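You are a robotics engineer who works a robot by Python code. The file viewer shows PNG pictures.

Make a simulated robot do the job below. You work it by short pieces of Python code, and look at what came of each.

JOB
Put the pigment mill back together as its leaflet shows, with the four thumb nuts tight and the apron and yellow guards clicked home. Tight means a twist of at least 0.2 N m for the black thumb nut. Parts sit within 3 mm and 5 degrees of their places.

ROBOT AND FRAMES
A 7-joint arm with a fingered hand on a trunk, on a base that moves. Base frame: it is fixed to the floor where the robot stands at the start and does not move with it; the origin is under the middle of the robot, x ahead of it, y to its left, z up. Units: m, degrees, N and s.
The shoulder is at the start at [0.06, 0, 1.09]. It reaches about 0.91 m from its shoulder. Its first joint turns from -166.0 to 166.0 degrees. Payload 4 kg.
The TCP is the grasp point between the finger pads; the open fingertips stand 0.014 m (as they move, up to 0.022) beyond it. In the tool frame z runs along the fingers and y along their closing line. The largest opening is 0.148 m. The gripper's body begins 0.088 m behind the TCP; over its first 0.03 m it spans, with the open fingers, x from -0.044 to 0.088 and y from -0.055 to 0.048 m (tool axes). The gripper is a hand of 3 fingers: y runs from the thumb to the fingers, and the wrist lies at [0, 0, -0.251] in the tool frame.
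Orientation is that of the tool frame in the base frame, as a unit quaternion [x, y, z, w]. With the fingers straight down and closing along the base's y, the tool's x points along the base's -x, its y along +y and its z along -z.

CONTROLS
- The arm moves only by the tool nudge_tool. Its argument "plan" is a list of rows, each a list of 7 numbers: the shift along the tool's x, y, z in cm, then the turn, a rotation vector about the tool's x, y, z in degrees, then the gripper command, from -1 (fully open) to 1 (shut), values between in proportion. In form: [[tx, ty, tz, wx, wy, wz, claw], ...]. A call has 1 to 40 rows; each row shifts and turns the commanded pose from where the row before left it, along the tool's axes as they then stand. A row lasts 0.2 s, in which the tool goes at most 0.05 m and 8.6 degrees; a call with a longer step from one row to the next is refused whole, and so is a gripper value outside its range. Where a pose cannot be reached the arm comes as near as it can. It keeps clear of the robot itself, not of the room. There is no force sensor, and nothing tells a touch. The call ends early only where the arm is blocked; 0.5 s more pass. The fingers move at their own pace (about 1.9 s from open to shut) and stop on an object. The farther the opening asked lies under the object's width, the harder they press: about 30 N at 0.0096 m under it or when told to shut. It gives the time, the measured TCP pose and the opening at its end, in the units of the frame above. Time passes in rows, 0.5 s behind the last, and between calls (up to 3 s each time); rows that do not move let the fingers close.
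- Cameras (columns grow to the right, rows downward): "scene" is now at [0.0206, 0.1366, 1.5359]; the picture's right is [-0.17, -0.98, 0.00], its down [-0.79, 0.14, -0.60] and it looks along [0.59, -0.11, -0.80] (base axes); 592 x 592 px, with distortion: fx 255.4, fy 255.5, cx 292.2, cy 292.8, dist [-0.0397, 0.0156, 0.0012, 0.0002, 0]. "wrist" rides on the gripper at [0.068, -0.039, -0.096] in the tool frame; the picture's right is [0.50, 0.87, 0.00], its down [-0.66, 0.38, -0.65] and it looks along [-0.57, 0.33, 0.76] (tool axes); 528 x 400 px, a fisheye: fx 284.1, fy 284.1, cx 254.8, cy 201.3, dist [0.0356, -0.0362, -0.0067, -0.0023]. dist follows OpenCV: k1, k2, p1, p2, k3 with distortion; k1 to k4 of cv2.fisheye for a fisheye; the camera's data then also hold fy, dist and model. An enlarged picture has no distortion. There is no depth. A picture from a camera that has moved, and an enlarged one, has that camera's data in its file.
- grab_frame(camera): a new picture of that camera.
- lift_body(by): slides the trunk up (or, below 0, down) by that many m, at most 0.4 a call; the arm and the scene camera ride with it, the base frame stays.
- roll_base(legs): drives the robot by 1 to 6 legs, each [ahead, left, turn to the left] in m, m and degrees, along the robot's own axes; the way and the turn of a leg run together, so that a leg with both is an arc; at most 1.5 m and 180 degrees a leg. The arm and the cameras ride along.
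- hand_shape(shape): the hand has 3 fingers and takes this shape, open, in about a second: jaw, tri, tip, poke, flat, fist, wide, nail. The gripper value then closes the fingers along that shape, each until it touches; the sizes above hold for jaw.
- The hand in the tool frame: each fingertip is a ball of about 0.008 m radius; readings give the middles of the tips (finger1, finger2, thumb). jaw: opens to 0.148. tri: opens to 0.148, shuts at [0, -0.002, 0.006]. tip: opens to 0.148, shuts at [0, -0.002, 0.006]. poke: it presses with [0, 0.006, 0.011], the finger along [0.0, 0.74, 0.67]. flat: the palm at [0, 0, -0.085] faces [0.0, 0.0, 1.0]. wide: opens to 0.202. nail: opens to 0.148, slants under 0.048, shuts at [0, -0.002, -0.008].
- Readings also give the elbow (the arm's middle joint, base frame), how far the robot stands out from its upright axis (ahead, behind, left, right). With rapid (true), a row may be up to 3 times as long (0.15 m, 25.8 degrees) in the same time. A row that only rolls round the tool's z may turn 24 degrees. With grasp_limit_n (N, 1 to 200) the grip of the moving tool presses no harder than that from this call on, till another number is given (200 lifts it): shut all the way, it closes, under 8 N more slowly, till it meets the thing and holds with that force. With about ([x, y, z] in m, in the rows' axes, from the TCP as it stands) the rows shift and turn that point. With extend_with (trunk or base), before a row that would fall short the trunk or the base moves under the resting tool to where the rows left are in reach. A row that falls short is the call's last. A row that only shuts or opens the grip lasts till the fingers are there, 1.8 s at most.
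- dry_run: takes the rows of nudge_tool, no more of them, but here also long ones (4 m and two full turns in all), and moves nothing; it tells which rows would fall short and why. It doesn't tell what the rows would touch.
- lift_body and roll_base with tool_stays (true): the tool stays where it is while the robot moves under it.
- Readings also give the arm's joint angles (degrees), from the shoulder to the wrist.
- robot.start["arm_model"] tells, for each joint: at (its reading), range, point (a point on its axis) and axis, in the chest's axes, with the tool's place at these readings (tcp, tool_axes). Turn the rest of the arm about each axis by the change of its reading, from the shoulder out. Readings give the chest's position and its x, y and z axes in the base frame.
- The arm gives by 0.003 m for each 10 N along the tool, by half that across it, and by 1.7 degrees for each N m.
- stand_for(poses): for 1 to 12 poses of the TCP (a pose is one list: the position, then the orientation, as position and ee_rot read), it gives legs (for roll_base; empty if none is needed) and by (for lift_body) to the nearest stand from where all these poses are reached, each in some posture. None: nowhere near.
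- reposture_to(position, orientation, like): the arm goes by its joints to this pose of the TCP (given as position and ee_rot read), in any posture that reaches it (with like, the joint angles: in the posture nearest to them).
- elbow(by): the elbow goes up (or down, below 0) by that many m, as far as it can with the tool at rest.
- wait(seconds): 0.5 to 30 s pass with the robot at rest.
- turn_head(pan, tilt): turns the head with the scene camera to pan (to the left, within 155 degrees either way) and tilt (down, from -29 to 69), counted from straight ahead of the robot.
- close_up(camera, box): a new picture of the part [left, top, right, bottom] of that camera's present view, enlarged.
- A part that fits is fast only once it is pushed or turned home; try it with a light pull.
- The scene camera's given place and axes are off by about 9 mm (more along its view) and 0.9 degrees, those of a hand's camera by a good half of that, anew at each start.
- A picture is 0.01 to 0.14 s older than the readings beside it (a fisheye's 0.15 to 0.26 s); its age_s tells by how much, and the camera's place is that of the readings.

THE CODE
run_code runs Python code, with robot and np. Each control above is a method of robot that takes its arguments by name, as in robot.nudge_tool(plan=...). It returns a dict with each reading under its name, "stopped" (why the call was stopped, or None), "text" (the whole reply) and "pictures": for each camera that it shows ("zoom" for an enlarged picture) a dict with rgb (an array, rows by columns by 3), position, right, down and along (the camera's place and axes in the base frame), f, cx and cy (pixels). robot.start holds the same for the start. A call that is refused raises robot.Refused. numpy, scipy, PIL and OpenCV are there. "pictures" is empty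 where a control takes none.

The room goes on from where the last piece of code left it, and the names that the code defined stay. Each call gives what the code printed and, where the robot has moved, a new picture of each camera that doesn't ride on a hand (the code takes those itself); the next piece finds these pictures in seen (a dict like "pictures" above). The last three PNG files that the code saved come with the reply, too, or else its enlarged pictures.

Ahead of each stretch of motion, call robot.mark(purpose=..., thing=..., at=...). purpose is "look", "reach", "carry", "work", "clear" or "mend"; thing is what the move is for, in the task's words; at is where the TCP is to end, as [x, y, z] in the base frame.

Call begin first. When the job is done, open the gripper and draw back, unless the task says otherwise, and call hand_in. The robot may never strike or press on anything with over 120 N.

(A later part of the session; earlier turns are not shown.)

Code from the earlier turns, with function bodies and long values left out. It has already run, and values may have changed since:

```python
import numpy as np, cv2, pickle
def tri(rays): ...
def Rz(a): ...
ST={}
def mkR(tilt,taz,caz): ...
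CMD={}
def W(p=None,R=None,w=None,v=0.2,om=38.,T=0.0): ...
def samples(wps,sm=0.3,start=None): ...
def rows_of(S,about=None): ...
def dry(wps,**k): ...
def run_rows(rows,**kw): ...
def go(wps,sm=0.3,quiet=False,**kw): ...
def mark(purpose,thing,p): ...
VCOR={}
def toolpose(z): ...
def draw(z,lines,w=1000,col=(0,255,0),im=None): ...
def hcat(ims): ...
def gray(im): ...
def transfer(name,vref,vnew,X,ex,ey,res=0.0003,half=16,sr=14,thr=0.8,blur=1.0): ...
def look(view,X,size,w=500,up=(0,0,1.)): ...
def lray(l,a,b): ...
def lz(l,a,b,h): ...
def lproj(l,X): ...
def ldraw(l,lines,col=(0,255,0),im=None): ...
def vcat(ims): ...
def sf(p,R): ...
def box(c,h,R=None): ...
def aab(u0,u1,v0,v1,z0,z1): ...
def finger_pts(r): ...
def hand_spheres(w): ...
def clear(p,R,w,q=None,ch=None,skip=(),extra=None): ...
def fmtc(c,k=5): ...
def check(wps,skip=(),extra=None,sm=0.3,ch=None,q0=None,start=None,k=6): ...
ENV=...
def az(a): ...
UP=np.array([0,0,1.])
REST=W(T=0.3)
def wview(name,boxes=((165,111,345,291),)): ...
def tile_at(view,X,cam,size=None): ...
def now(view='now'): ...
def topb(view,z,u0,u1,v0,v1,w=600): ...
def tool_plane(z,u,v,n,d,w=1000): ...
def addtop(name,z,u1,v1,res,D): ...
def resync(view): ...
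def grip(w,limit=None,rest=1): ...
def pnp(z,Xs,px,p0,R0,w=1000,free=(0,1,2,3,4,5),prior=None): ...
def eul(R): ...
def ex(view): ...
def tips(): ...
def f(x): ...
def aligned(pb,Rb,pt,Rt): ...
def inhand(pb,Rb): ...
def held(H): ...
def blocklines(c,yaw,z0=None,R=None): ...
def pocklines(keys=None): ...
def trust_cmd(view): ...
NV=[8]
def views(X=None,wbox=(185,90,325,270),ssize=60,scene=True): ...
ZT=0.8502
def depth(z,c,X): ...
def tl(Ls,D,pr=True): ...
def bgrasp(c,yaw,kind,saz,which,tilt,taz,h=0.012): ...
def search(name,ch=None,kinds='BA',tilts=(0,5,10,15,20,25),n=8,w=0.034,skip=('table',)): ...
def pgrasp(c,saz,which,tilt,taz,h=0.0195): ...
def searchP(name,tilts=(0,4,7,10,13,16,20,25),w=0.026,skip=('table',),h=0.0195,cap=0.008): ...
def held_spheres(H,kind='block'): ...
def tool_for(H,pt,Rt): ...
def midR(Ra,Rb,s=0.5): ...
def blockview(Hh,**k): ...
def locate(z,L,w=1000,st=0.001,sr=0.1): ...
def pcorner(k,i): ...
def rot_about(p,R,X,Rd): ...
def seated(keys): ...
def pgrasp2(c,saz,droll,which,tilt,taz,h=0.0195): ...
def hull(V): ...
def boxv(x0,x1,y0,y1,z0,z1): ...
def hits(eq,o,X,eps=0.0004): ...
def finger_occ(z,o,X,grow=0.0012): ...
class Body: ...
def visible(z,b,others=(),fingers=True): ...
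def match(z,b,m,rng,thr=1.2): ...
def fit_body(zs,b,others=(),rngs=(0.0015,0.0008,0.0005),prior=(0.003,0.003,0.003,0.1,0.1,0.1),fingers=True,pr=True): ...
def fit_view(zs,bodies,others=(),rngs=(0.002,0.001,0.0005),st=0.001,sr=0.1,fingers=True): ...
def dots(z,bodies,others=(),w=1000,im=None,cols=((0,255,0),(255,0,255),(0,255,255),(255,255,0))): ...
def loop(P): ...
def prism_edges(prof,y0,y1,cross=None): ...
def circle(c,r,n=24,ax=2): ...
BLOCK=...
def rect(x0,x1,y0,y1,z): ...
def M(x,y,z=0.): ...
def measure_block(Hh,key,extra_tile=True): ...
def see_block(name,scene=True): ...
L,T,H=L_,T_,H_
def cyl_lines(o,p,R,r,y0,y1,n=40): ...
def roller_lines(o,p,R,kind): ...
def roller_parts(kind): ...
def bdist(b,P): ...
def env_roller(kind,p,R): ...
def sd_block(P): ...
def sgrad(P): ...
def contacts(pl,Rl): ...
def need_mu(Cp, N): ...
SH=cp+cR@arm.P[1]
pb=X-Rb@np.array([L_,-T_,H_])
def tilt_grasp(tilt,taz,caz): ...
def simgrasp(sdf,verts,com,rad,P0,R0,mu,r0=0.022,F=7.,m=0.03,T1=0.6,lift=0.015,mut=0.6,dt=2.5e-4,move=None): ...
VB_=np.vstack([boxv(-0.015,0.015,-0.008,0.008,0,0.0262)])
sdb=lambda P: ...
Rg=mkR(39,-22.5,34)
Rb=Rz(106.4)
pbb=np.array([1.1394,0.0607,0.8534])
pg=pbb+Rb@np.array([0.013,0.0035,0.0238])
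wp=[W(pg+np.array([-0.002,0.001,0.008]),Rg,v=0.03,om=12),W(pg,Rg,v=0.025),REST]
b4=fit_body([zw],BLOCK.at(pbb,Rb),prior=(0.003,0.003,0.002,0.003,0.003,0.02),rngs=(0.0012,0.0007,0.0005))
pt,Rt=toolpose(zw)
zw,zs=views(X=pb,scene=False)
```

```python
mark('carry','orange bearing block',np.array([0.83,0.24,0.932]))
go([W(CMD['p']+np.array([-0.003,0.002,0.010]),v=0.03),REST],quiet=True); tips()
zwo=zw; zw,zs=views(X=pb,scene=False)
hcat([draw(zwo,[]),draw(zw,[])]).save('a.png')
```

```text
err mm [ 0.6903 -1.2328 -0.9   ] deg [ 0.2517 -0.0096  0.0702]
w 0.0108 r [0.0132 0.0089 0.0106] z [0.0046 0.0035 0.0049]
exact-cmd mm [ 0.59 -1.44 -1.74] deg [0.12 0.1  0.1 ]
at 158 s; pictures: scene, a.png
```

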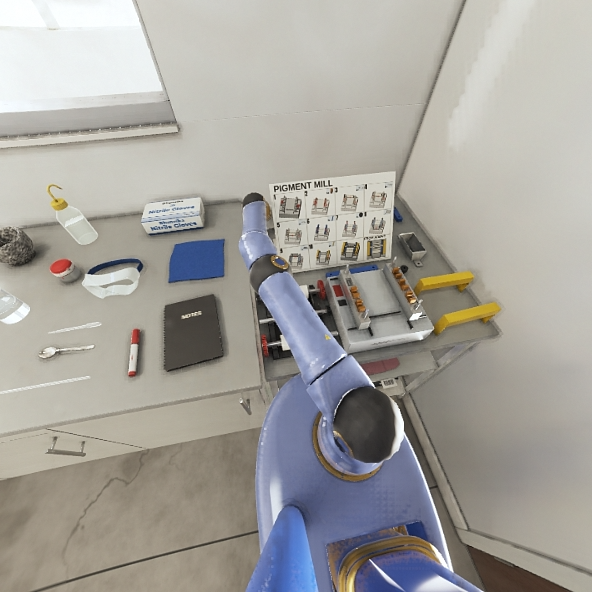

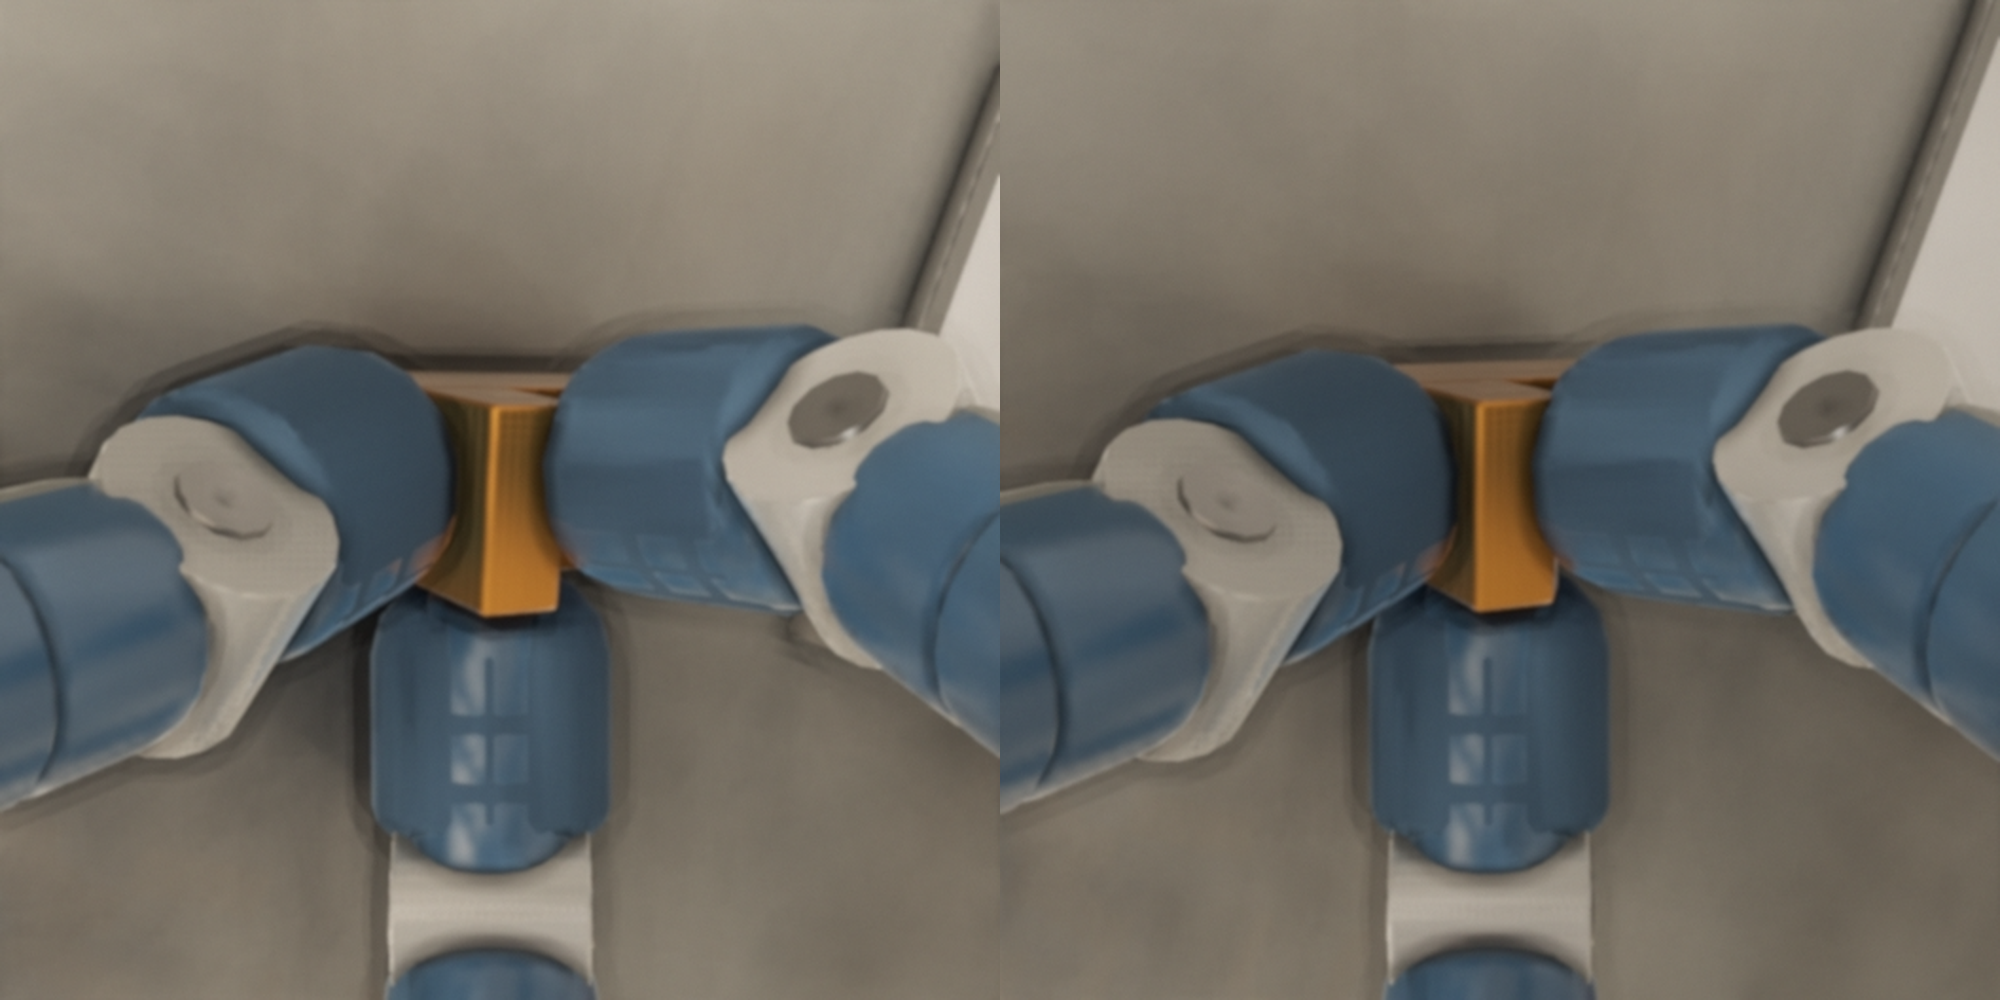

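```python
Hh=(CMD['R'].T@(Rz(114)@np.array([-0.0125,-0.002,-0.0245])),CMD['R'].T@Rz(114))
ps=np.array([0.828,0.243,0.902+0.0245+0.007])
wp=[W(np.array([1.112,0.088,0.918]),v=0.1),W(np.array([1.04,0.15,0.953]),v=0.15),W(np.array([0.85,0.235,0.953]),v=0.2),W(ps,v=0.08),REST]
CMD['w']=0.01; check(wp,extra=held_spheres(Hh)); CMD['w']=0.0; dry(wp)
go(wp); tips()
zwo=zw; zw,zs=views(X=ps,scene=True)
hcat([draw(zw,[]),draw(zs,[])]).save('a.png')
```

```text
16 rows; ik err 0.0 mm q end [ 90. -60. 109. 106.  42.  30.  96.] | counter 6(held@15), table 10(held@0), leaflet 12(wrist@0), notes 20(th@15), nutL 22(th@0), apronL 24(held@0)
16 rows: every row is in reach
fingertips at the last pose, as now bent (base frame): [[0.775, 0.399, 0.936], [0.76, 0.395, 0.926], [0.764, 0.412, 0.925]]
err mm [-0.4838 -0.7163 -1.7   ] deg [ 0.0361  0.0045 -0.0023]
t 161.2 stopped None p [0.8275 0.2423 0.9318] z [ 0.5813 -0.2404 -0.7773] y [-0.0221 -0.9597  0.2802] w 0.0103 jaw
  q [90.9, -58.2, 111.2, 106.2, 38.0, 28.4, 99.3] elbow [0.3829 0.2944 1.254 ] tips [[0.012, 0.0061, 0.0051], [-0.0081, 0.0031, 0.0053], [0.0005, -0.0106, 0.0049]]
w 0.0103 r [0.0135 0.0087 0.0106] z [0.0051 0.0053 0.0049]
exact-cmd mm [ 0.28 -0.74 -1.23] deg [ 0.03 -0.04 -0.03]
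at 161 s; pictures: scene, a.png
```

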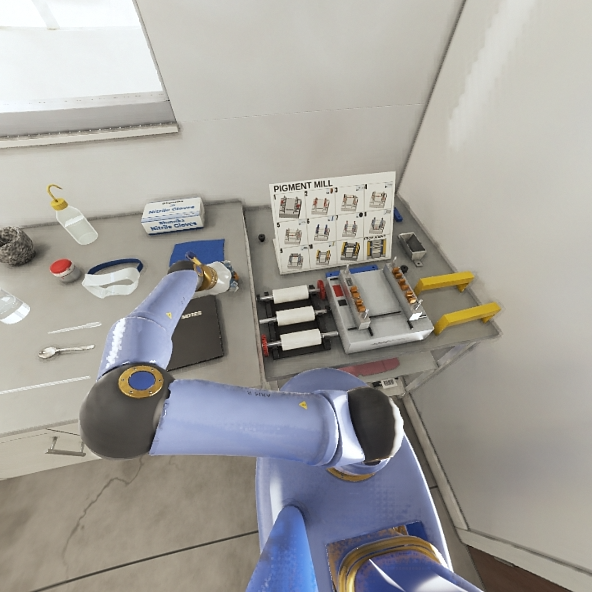

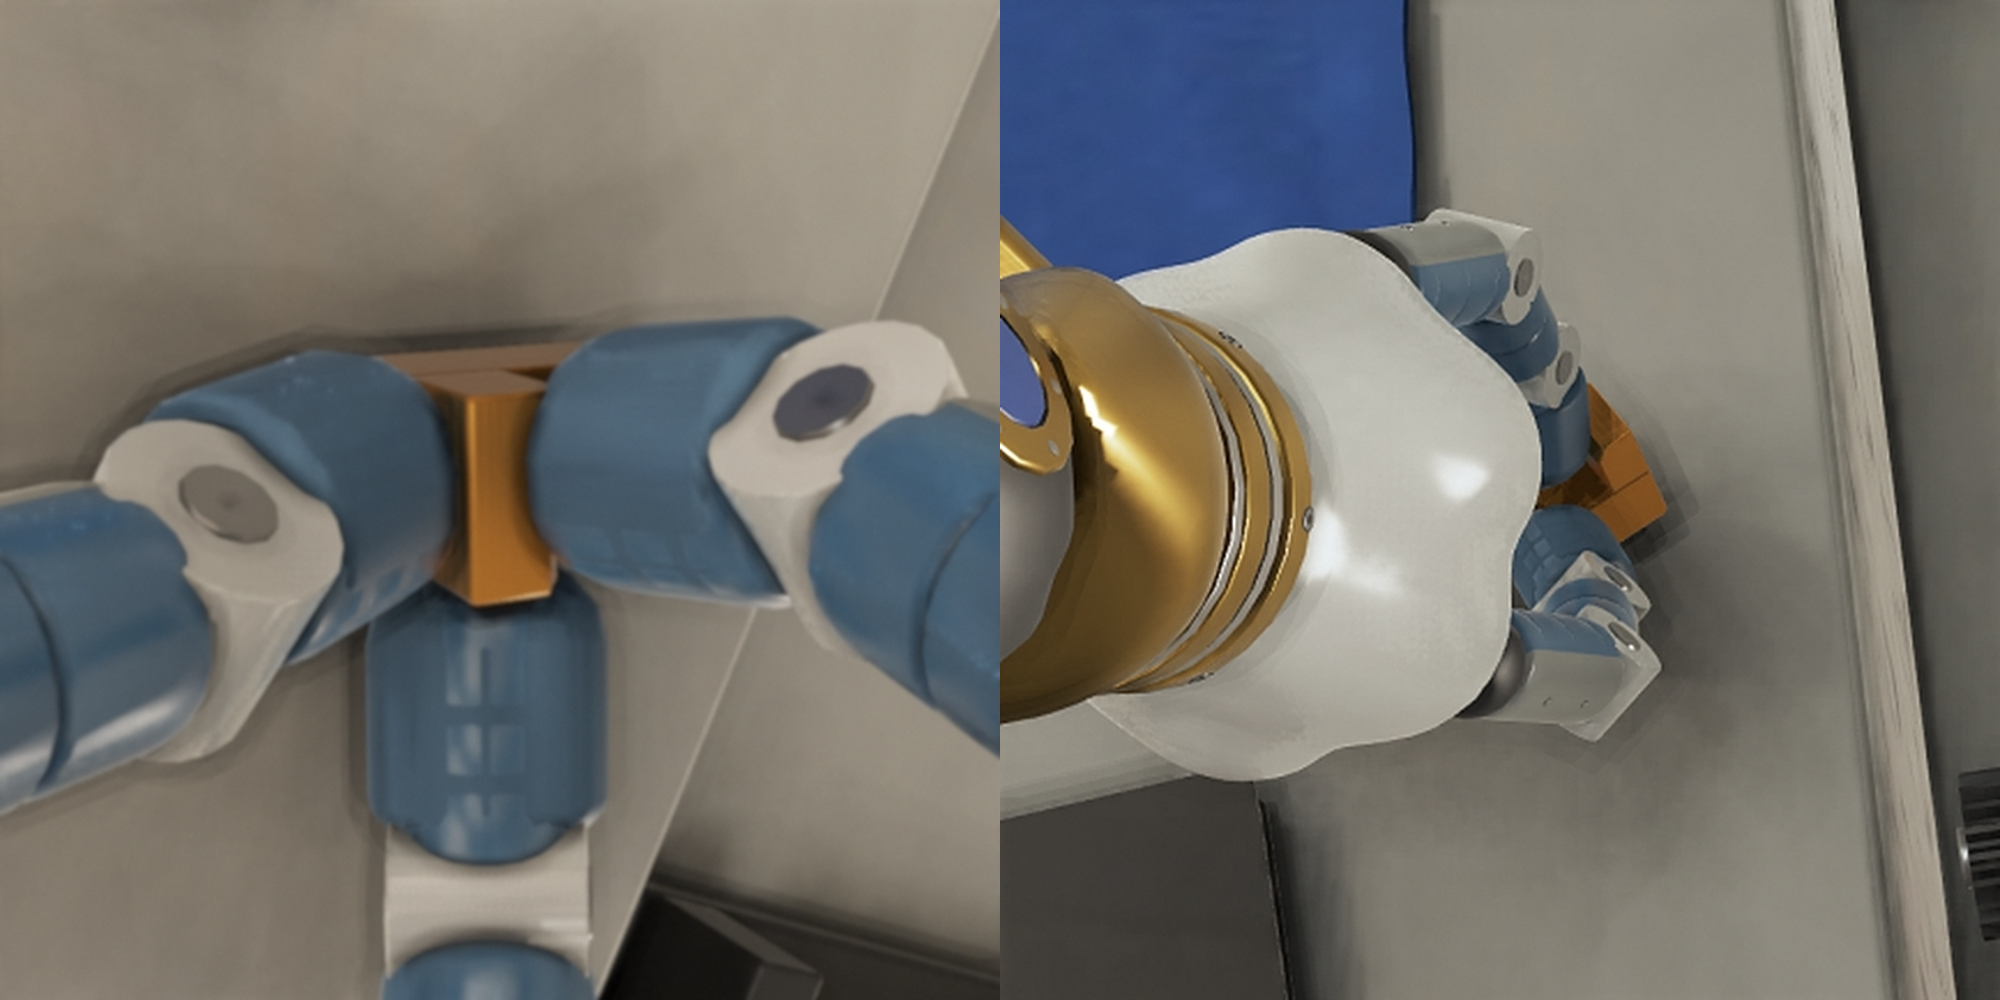

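```python
pbh,Rbh=held(Hh); z2=tile_at('s%d'%NV[0],pbh+0.01*UP,'scene',24); VCOR['s%d'%NV[0]]=VCOR['s42'].copy()
hcat([draw(z2,[]),draw(z2,BLOCK.at(pbh,Rbh).lines())]).save('a.png')
for v in ('s0','s3','s42'):
    l=look(v,[0.87,0.265,0.902],0.08,w=500); 
hcat([ldraw(look(v,[0.83,0.28,0.902],0.14,w=600),[np.array([0.868,0.265,0.902])]) for v in ('s0','s3','s42')]).save('b.png')
```

```text
at 161 s; pictures: a.png, b.png
```

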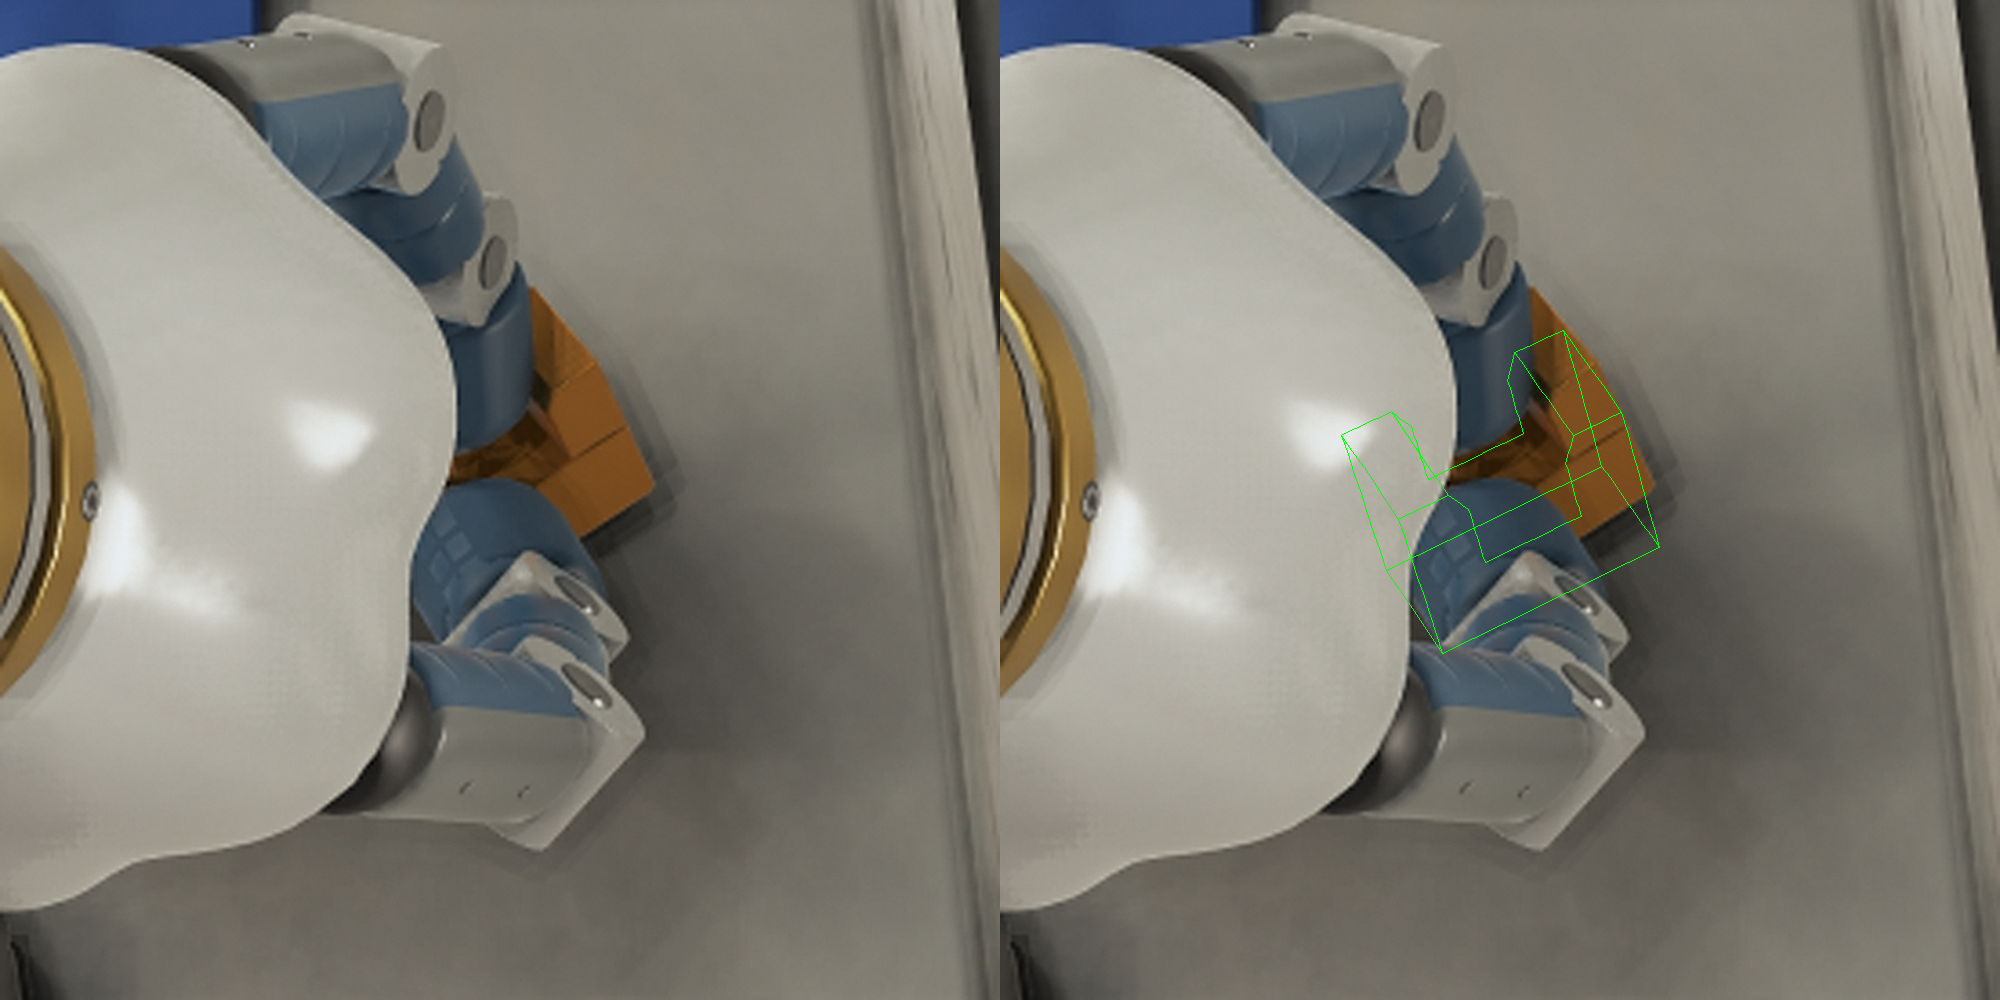

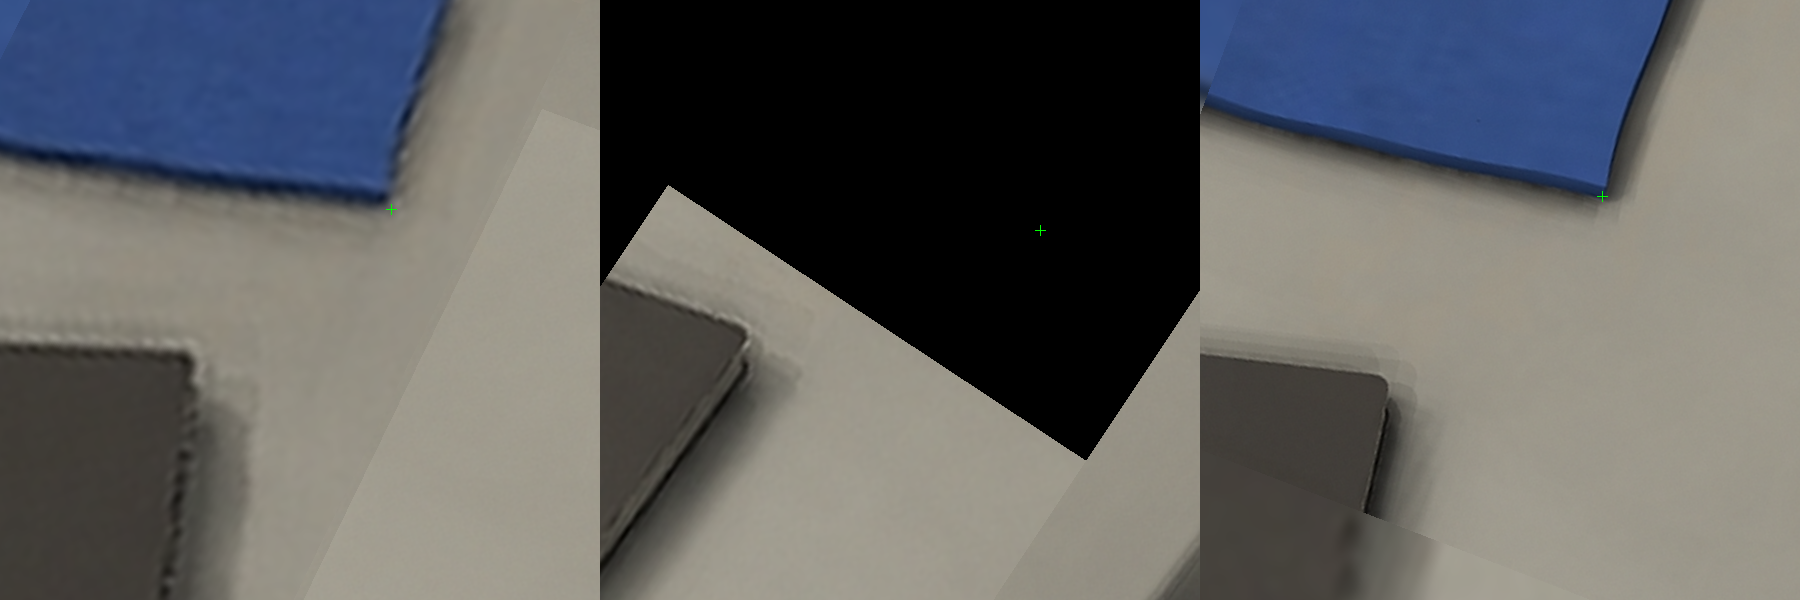

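```python
Xs=[(L,-T,H),(L,T,H),(.0083,T,H),(.0083,-T,H),(-L,T,0),(-L,T,H),(-L,-T,H),(-.0083,T,H)]
px=[(470,395),(474,605),(550,597),(545,391),(655,486),(598,362),(534,288),(552,392)]
p,R=pnp([zw]*4+[z2]*4,Xs,px,pbh,Rbh); print(p,eul(R))
b5=fit_body([zw,z2],BLOCK.at(p,R),rngs=(0.0007,0.0005),fingers=True); print(b5.p,eul(b5.R), (b5.p+VB_@b5.R.T)[:,2].min())
LK=[look(v,[0.83,0.28,0.902],0.14,w=600) for v in ('s0','s3','s42')]
print(tri([lray(LK[0],192,352),lray(LK[1],148,330),lray(LK[2],186,376)]),tri([lray(LK[1],147,368),lray(LK[2],189,409)]),tri([lray(LK[0],388,203),lray(LK[2],404,197)]))
hcat([draw(z,b5.lines()) for z in (zw,z2)]).save('a.png')
```

```text
pnp res mm [0.33 0.16 0.36 0.28 0.27 0.19 0.36 0.08]
[0.8422 0.232  0.9089] [  0.24   6.69 117.73]
fit: n [32, 92] moved mm [ 0.21 -0.05 -0.32] deg [-0.1   0.29  0.25] sd [0.1  0.09 0.13] [0.24 0.37 0.34] cost 0.27
[0.8425 0.2319 0.9085] [  0.54   6.64 118.01] 0.9067154869754436
(array([0.7921, 0.2968, 0.914 ]), [0.0007467834438477021, 0.00025252940917153344, 0.0007597125862060737]) (array([0.7886, 0.2947, 0.9062]), [3.026980444033271e-05, 3.0269804440207323e-05]) (array([0.8627, 0.2642, 0.9079]), [0.000801999911097848, 0.0008019999110976707])
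at 161 s; pictures: a.png
```

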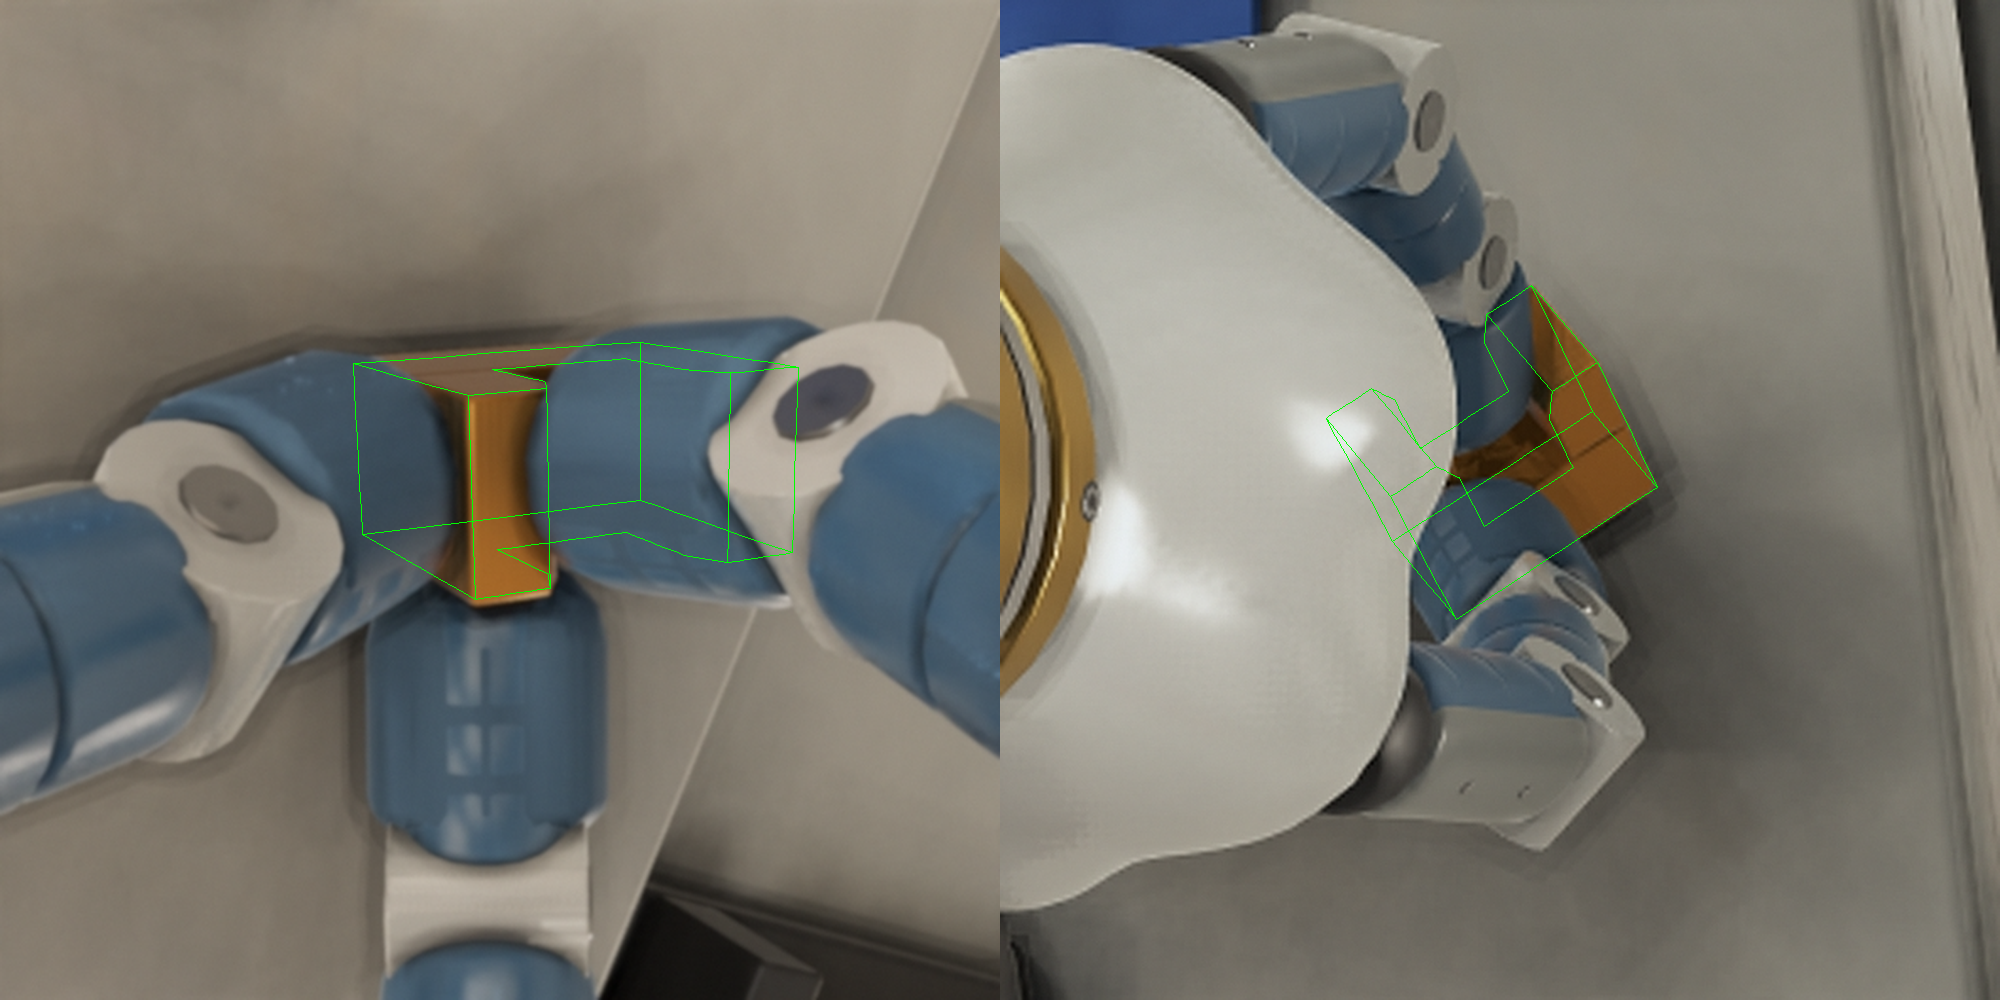

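```python
pt,Rt=toolpose(zw)
p,R=aligned(b5.p,b5.R,np.r_[b5.p[:2],0.9048],Rz(118))
go([W(p,R,v=0.012,om=12)],quiet=True)
mark('clear','orange bearing block',p+0.02*UP)
d=-az(-28)
rows=rows_of([(CMD['p'],R,0.028),(CMD['p']+0.004*d+0.001*UP,R,0.028),(CMD['p']+0.007*d+0.003*UP,R,0.028),(CMD['p']+0.008*d+0.006*UP,R,0.028),(CMD['p']+0.008*d+0.006*UP,R,0.028)])
run_rows(rows); CMD['p']=CMD['p']+0.008*d+0.006*UP; CMD['w']=0.028; tips()
zw,zs=views(X=b5.p,scene=True,ssize=30); VCOR['s%d'%NV[0]]=VCOR['s42'].copy()
b6=fit_body([zw,zs],BLOCK.at(np.r_[b5.p[:2],0.9055],Rz(118)),rngs=(0.002,0.001,0.0005)); print(b6.p,eul(b6.R))
hcat([dots(z,[b6]) for z in (zw,zs)]).save('a.png')
```

```text
err mm [ 0.1411 -1.0758 -1.3497] deg [ 0.1736  0.0775 -0.0318]
w 0.0272 r [0.0212 0.0214 0.0219] z [0.0061 0.0059 0.0057]
exact-cmd mm [-1.35 -1.26 -0.92] deg [ 0.15  0.03 -0.13]
fit: n [157, 47] moved mm [-0.99  0.94  0.74] deg [ 1.95  3.57 -1.52] sd [0.05 0.06 0.13] [0.15 0.14 0.15] cost 0.44
[0.8415 0.2329 0.9062] [  2.28  -3.36 116.41]
at 164 s; pictures: scene, a.png
```

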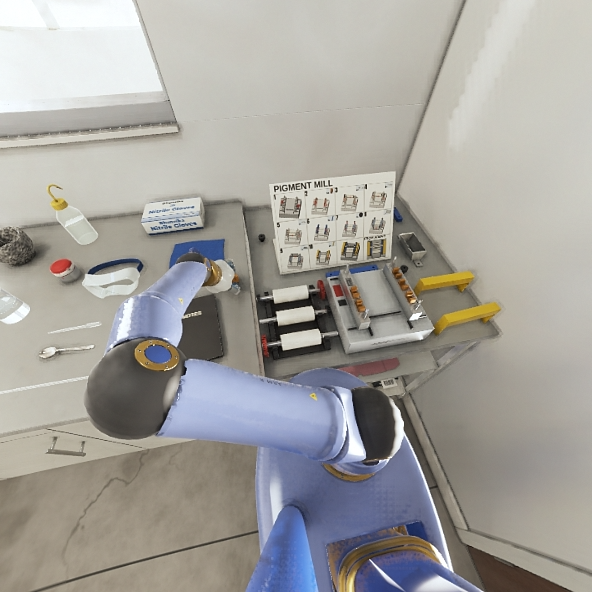

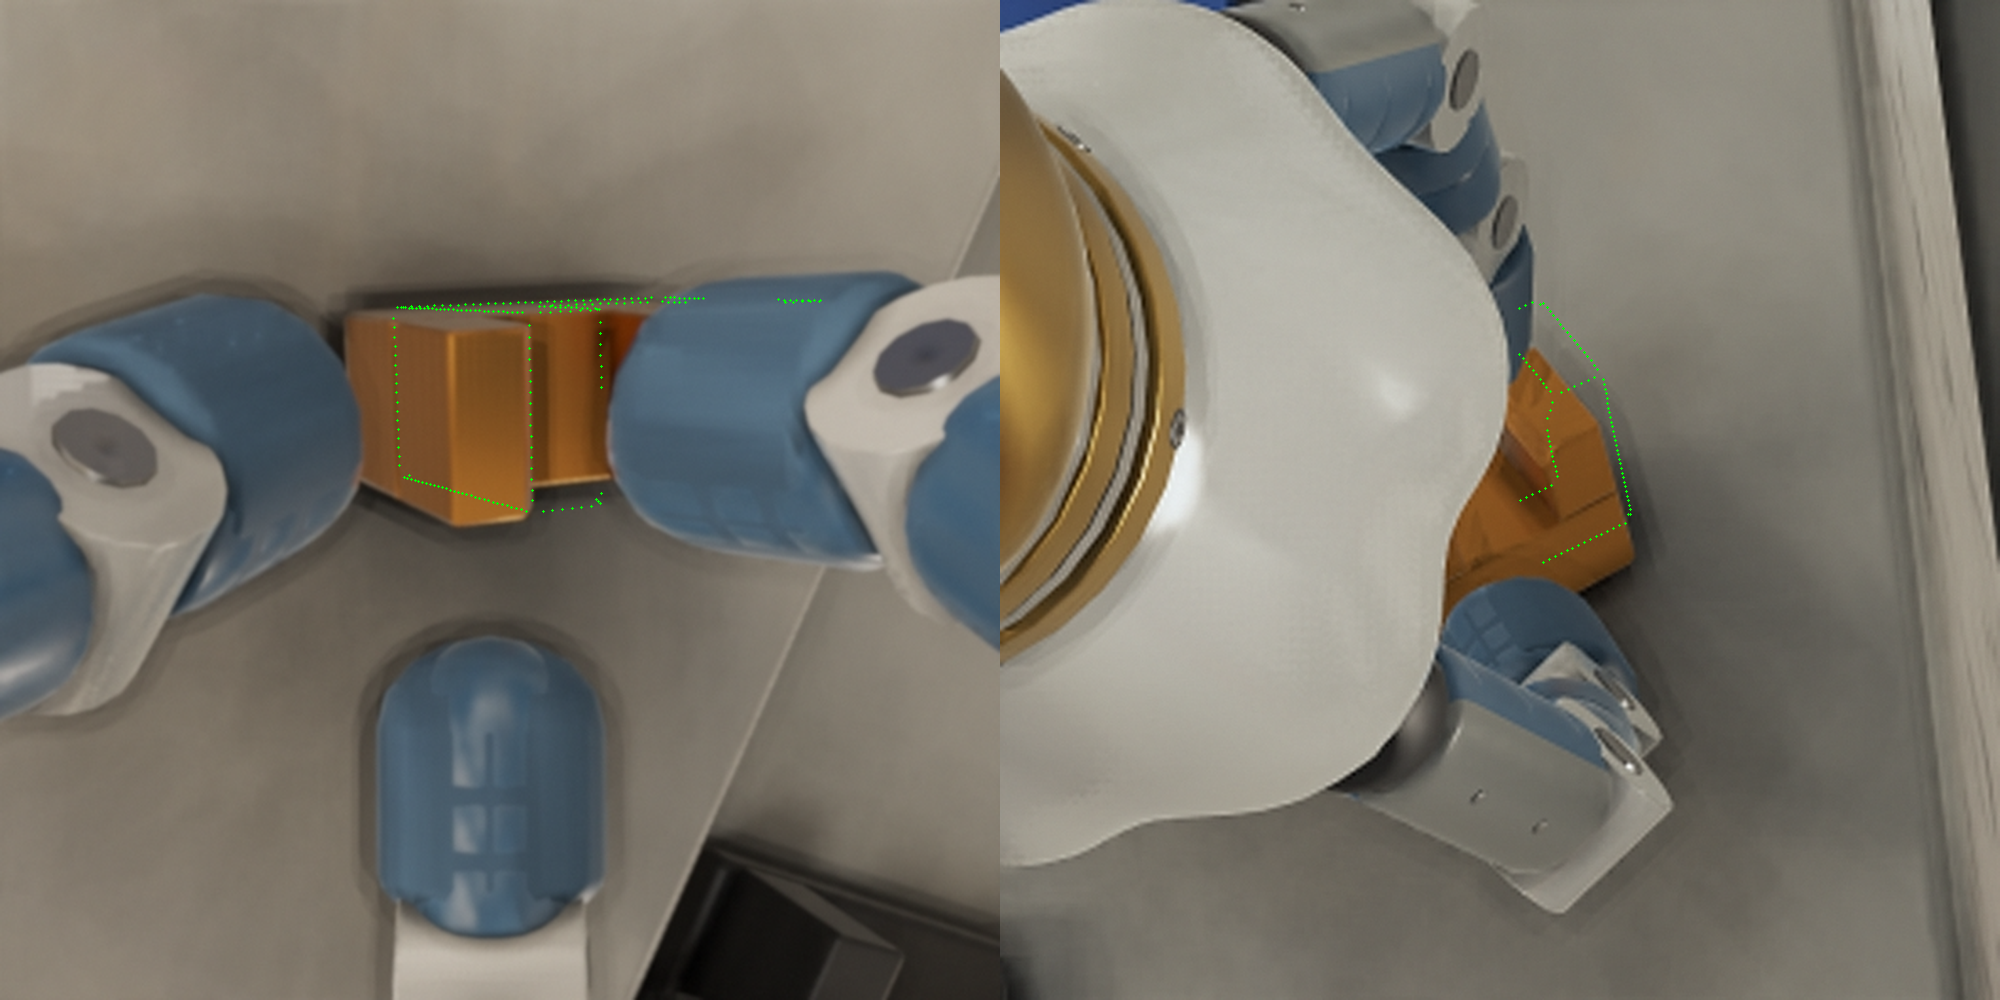

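```python
Xs=[(L,-T,H),(L,T,H),(.0083,T,H),(.0083,-T,H),(L,-T,0),(-L,T,0),(-L,T,H),(-L,-T,H)]
px=[(449,333),(452,526),(526,519),(527,327),(349,315),(635,562),(600,425),(536,347)]
p,R=pnp([zw]*5+[zs]*3,Xs,px,b6.p,Rz(118)); print(p,eul(R))
b6=fit_body([zw,zs],BLOCK.at(p,R),rngs=(0.0007,0.0005)); print(b6.p,eul(b6.R))
hcat([dots(z,[b6]) for z in (zw,zs)]).save('a.png')
```

```text
pnp res mm [0.36 0.5  0.28 0.34 0.26 0.12 0.56 0.53]
[0.8399 0.2336 0.8991] [  0.25   0.46 116.92]
fit: n [170, 85] moved mm [ 0.53 -0.06 -0.26] deg [ 0.67 -0.2   0.38] sd [0.05 0.07 0.1 ] [0.19 0.18 0.13] cost 0.28
[0.8404 0.2336 0.8989] [ -0.23  -0.05 117.3 ]
at 164 s; pictures: a.png
```

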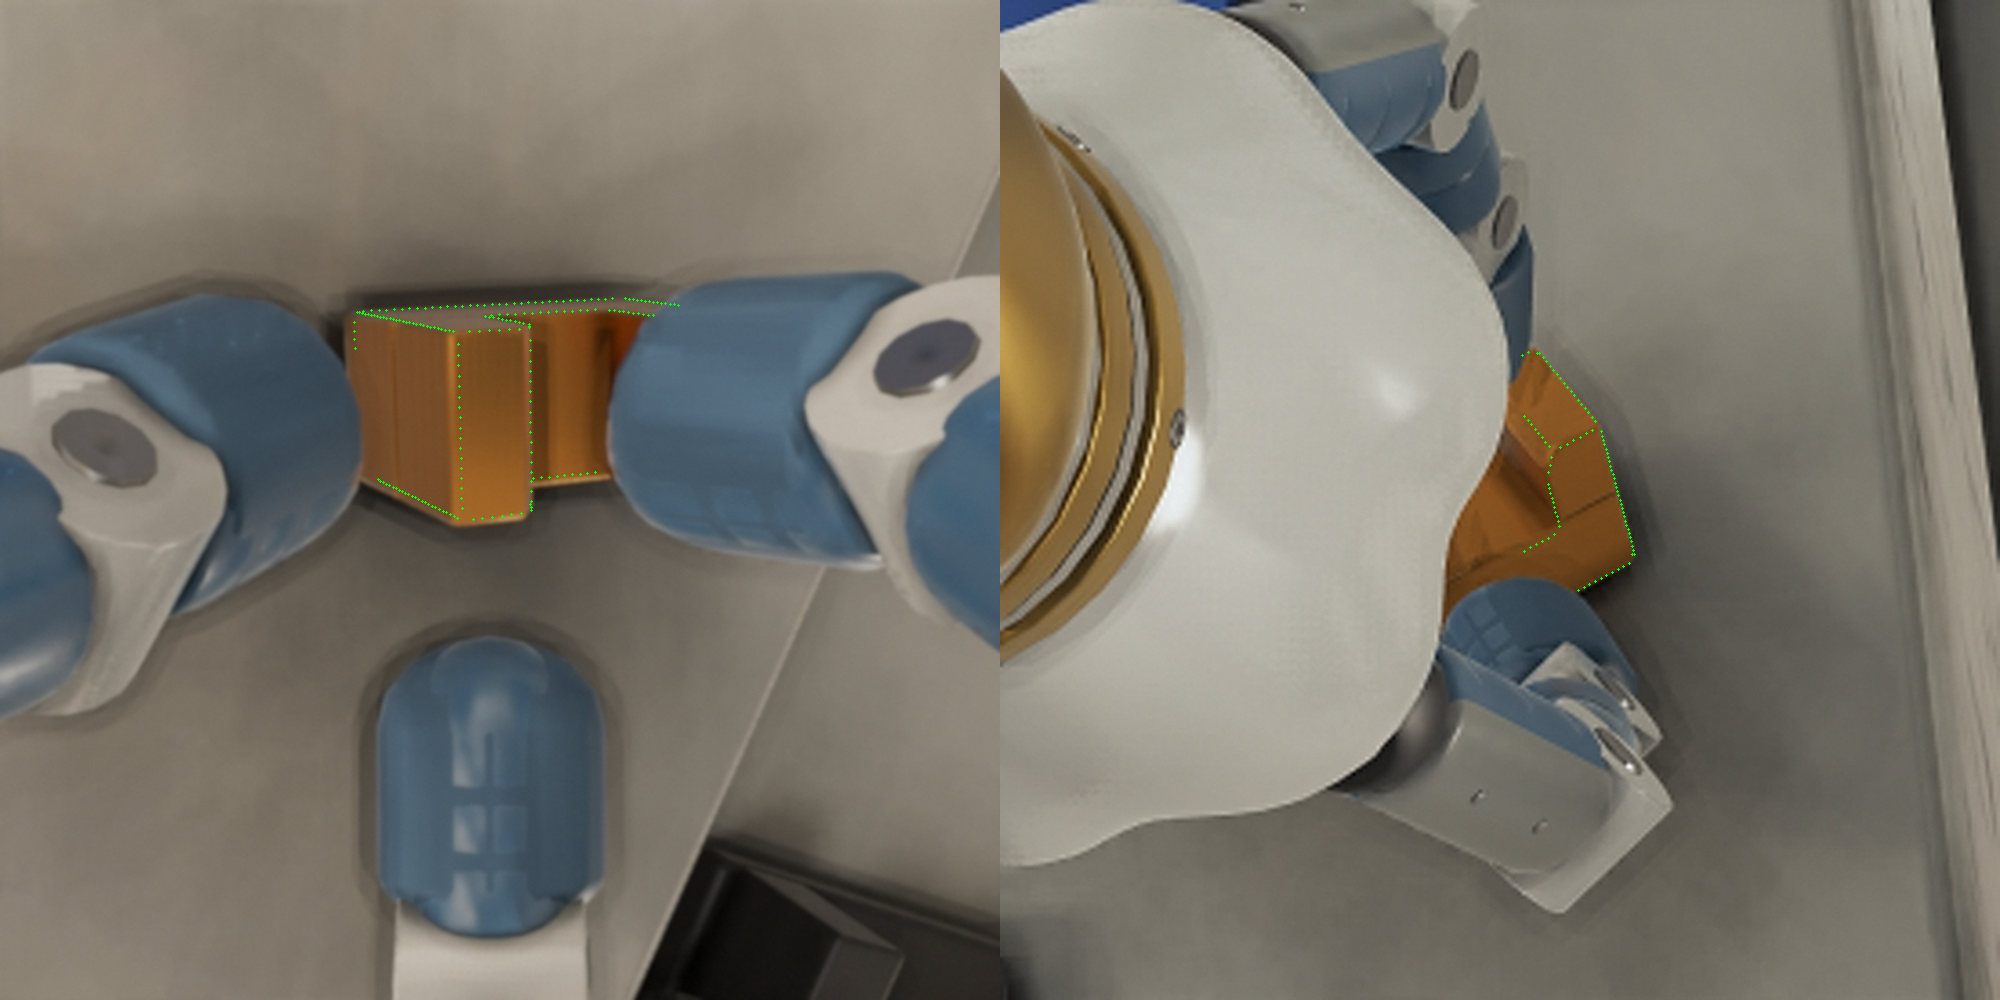

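```python
ENV['counter']=aab(0.495,1.29,0.182,1.5,0.86,0.900)
yw=117.3; cb=np.array([0.8402,0.2338,0.8995])
pg,Rg,hs=bgrasp(cb[:2],yw,'B',yw-90,1,2,yw+90,h=0.0128); pg+=0.0004*az(yw-90)+(cb[2]-ZT)*UP
wp=[W(np.array([0.834,0.237,0.945]),midR(CMD['R'],Rg,0.35),0.033,v=0.06),W(pg+0.026*UP,Rg,0.033,v=0.06),W(pg+0.012*UP,Rg,v=0.06),REST]
check(wp); dry(wp)
print(np.array([(1000*(sd_block((np.array([P_+R_@np.array([(w_/2+0.008)*np.cos(a),(w_/2+0.008)*np.sin(a),0.006]) for a in np.radians([30,150,-90])])-cb)@Rz(yw))-0.008)).min() for P_,R_,w_ in samples(wp)]).round(1))
mark('reach','orange bearing block',pg)
go(wp)
zw,zs=views(X=cb,scene=True,ssize=30); VCOR['s%d'%NV[0]]=VCOR['s42'].copy()
b7=fit_body([zw],BLOCK.at(cb,Rz(yw)),prior=(0.003,0.003,0.002,0.003,0.003,0.05),rngs=(0.002,0.001,0.0005)); print(b7.p,eul(b7.R))
hcat([dots(z,[b7]) for z in (zw,zs)]).save('a.png')
```

```text
13 rows; ik err 0.0 mm q end [132. -48. 142.  78.  30.  66.  39.] | counter 15(f1@12), cloth 18(f1@12), notes 21(th@0), rol_mid2 56(f2@2), rol_mid1 61(f2@1), table 73(f2@12)
13 rows: every row is in reach
fingertips at the last pose, as now bent (base frame): [[0.788, 0.406, 0.922], [0.776, 0.371, 0.923], [0.752, 0.4, 0.923]]
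[11.4 10.9  9.8  8.8  8.2  7.9  7.4  7.   7.3  8.2  5.4  3.5  3.5  3.5]
err mm [-0.5777 -0.5444 -1.9949] deg [0.0135 0.0797 0.2634]
t 166.9 stopped None p [0.835  0.2309 0.928 ] z [-0.0323 -0.0159 -0.9994] y [ 0.8437 -0.5365 -0.0187] w 0.0322 jaw
  q [124.4, -54.5, 126.0, 78.2, 43.7, 71.3, 30.7] elbow [0.5288 0.2193 1.2683] tips [[0.0205, 0.0115, 0.0055], [-0.0215, 0.0116, 0.0063], [0.0006, -0.0245, 0.0053]]
exact-cmd mm [-0.52 -1.16 -1.62] deg [0.05 0.15 0.19]
fit: n [245] moved mm [-0.82  1.33  3.67] deg [ 0.18  0.06 -0.31] sd [0.04 0.1  0.14] [0.12 0.11 0.12] cost 0.29
[0.8394 0.2351 0.9032] [ -0.03  -0.18 116.99]
at 167 s; pictures: scene, a.png
```

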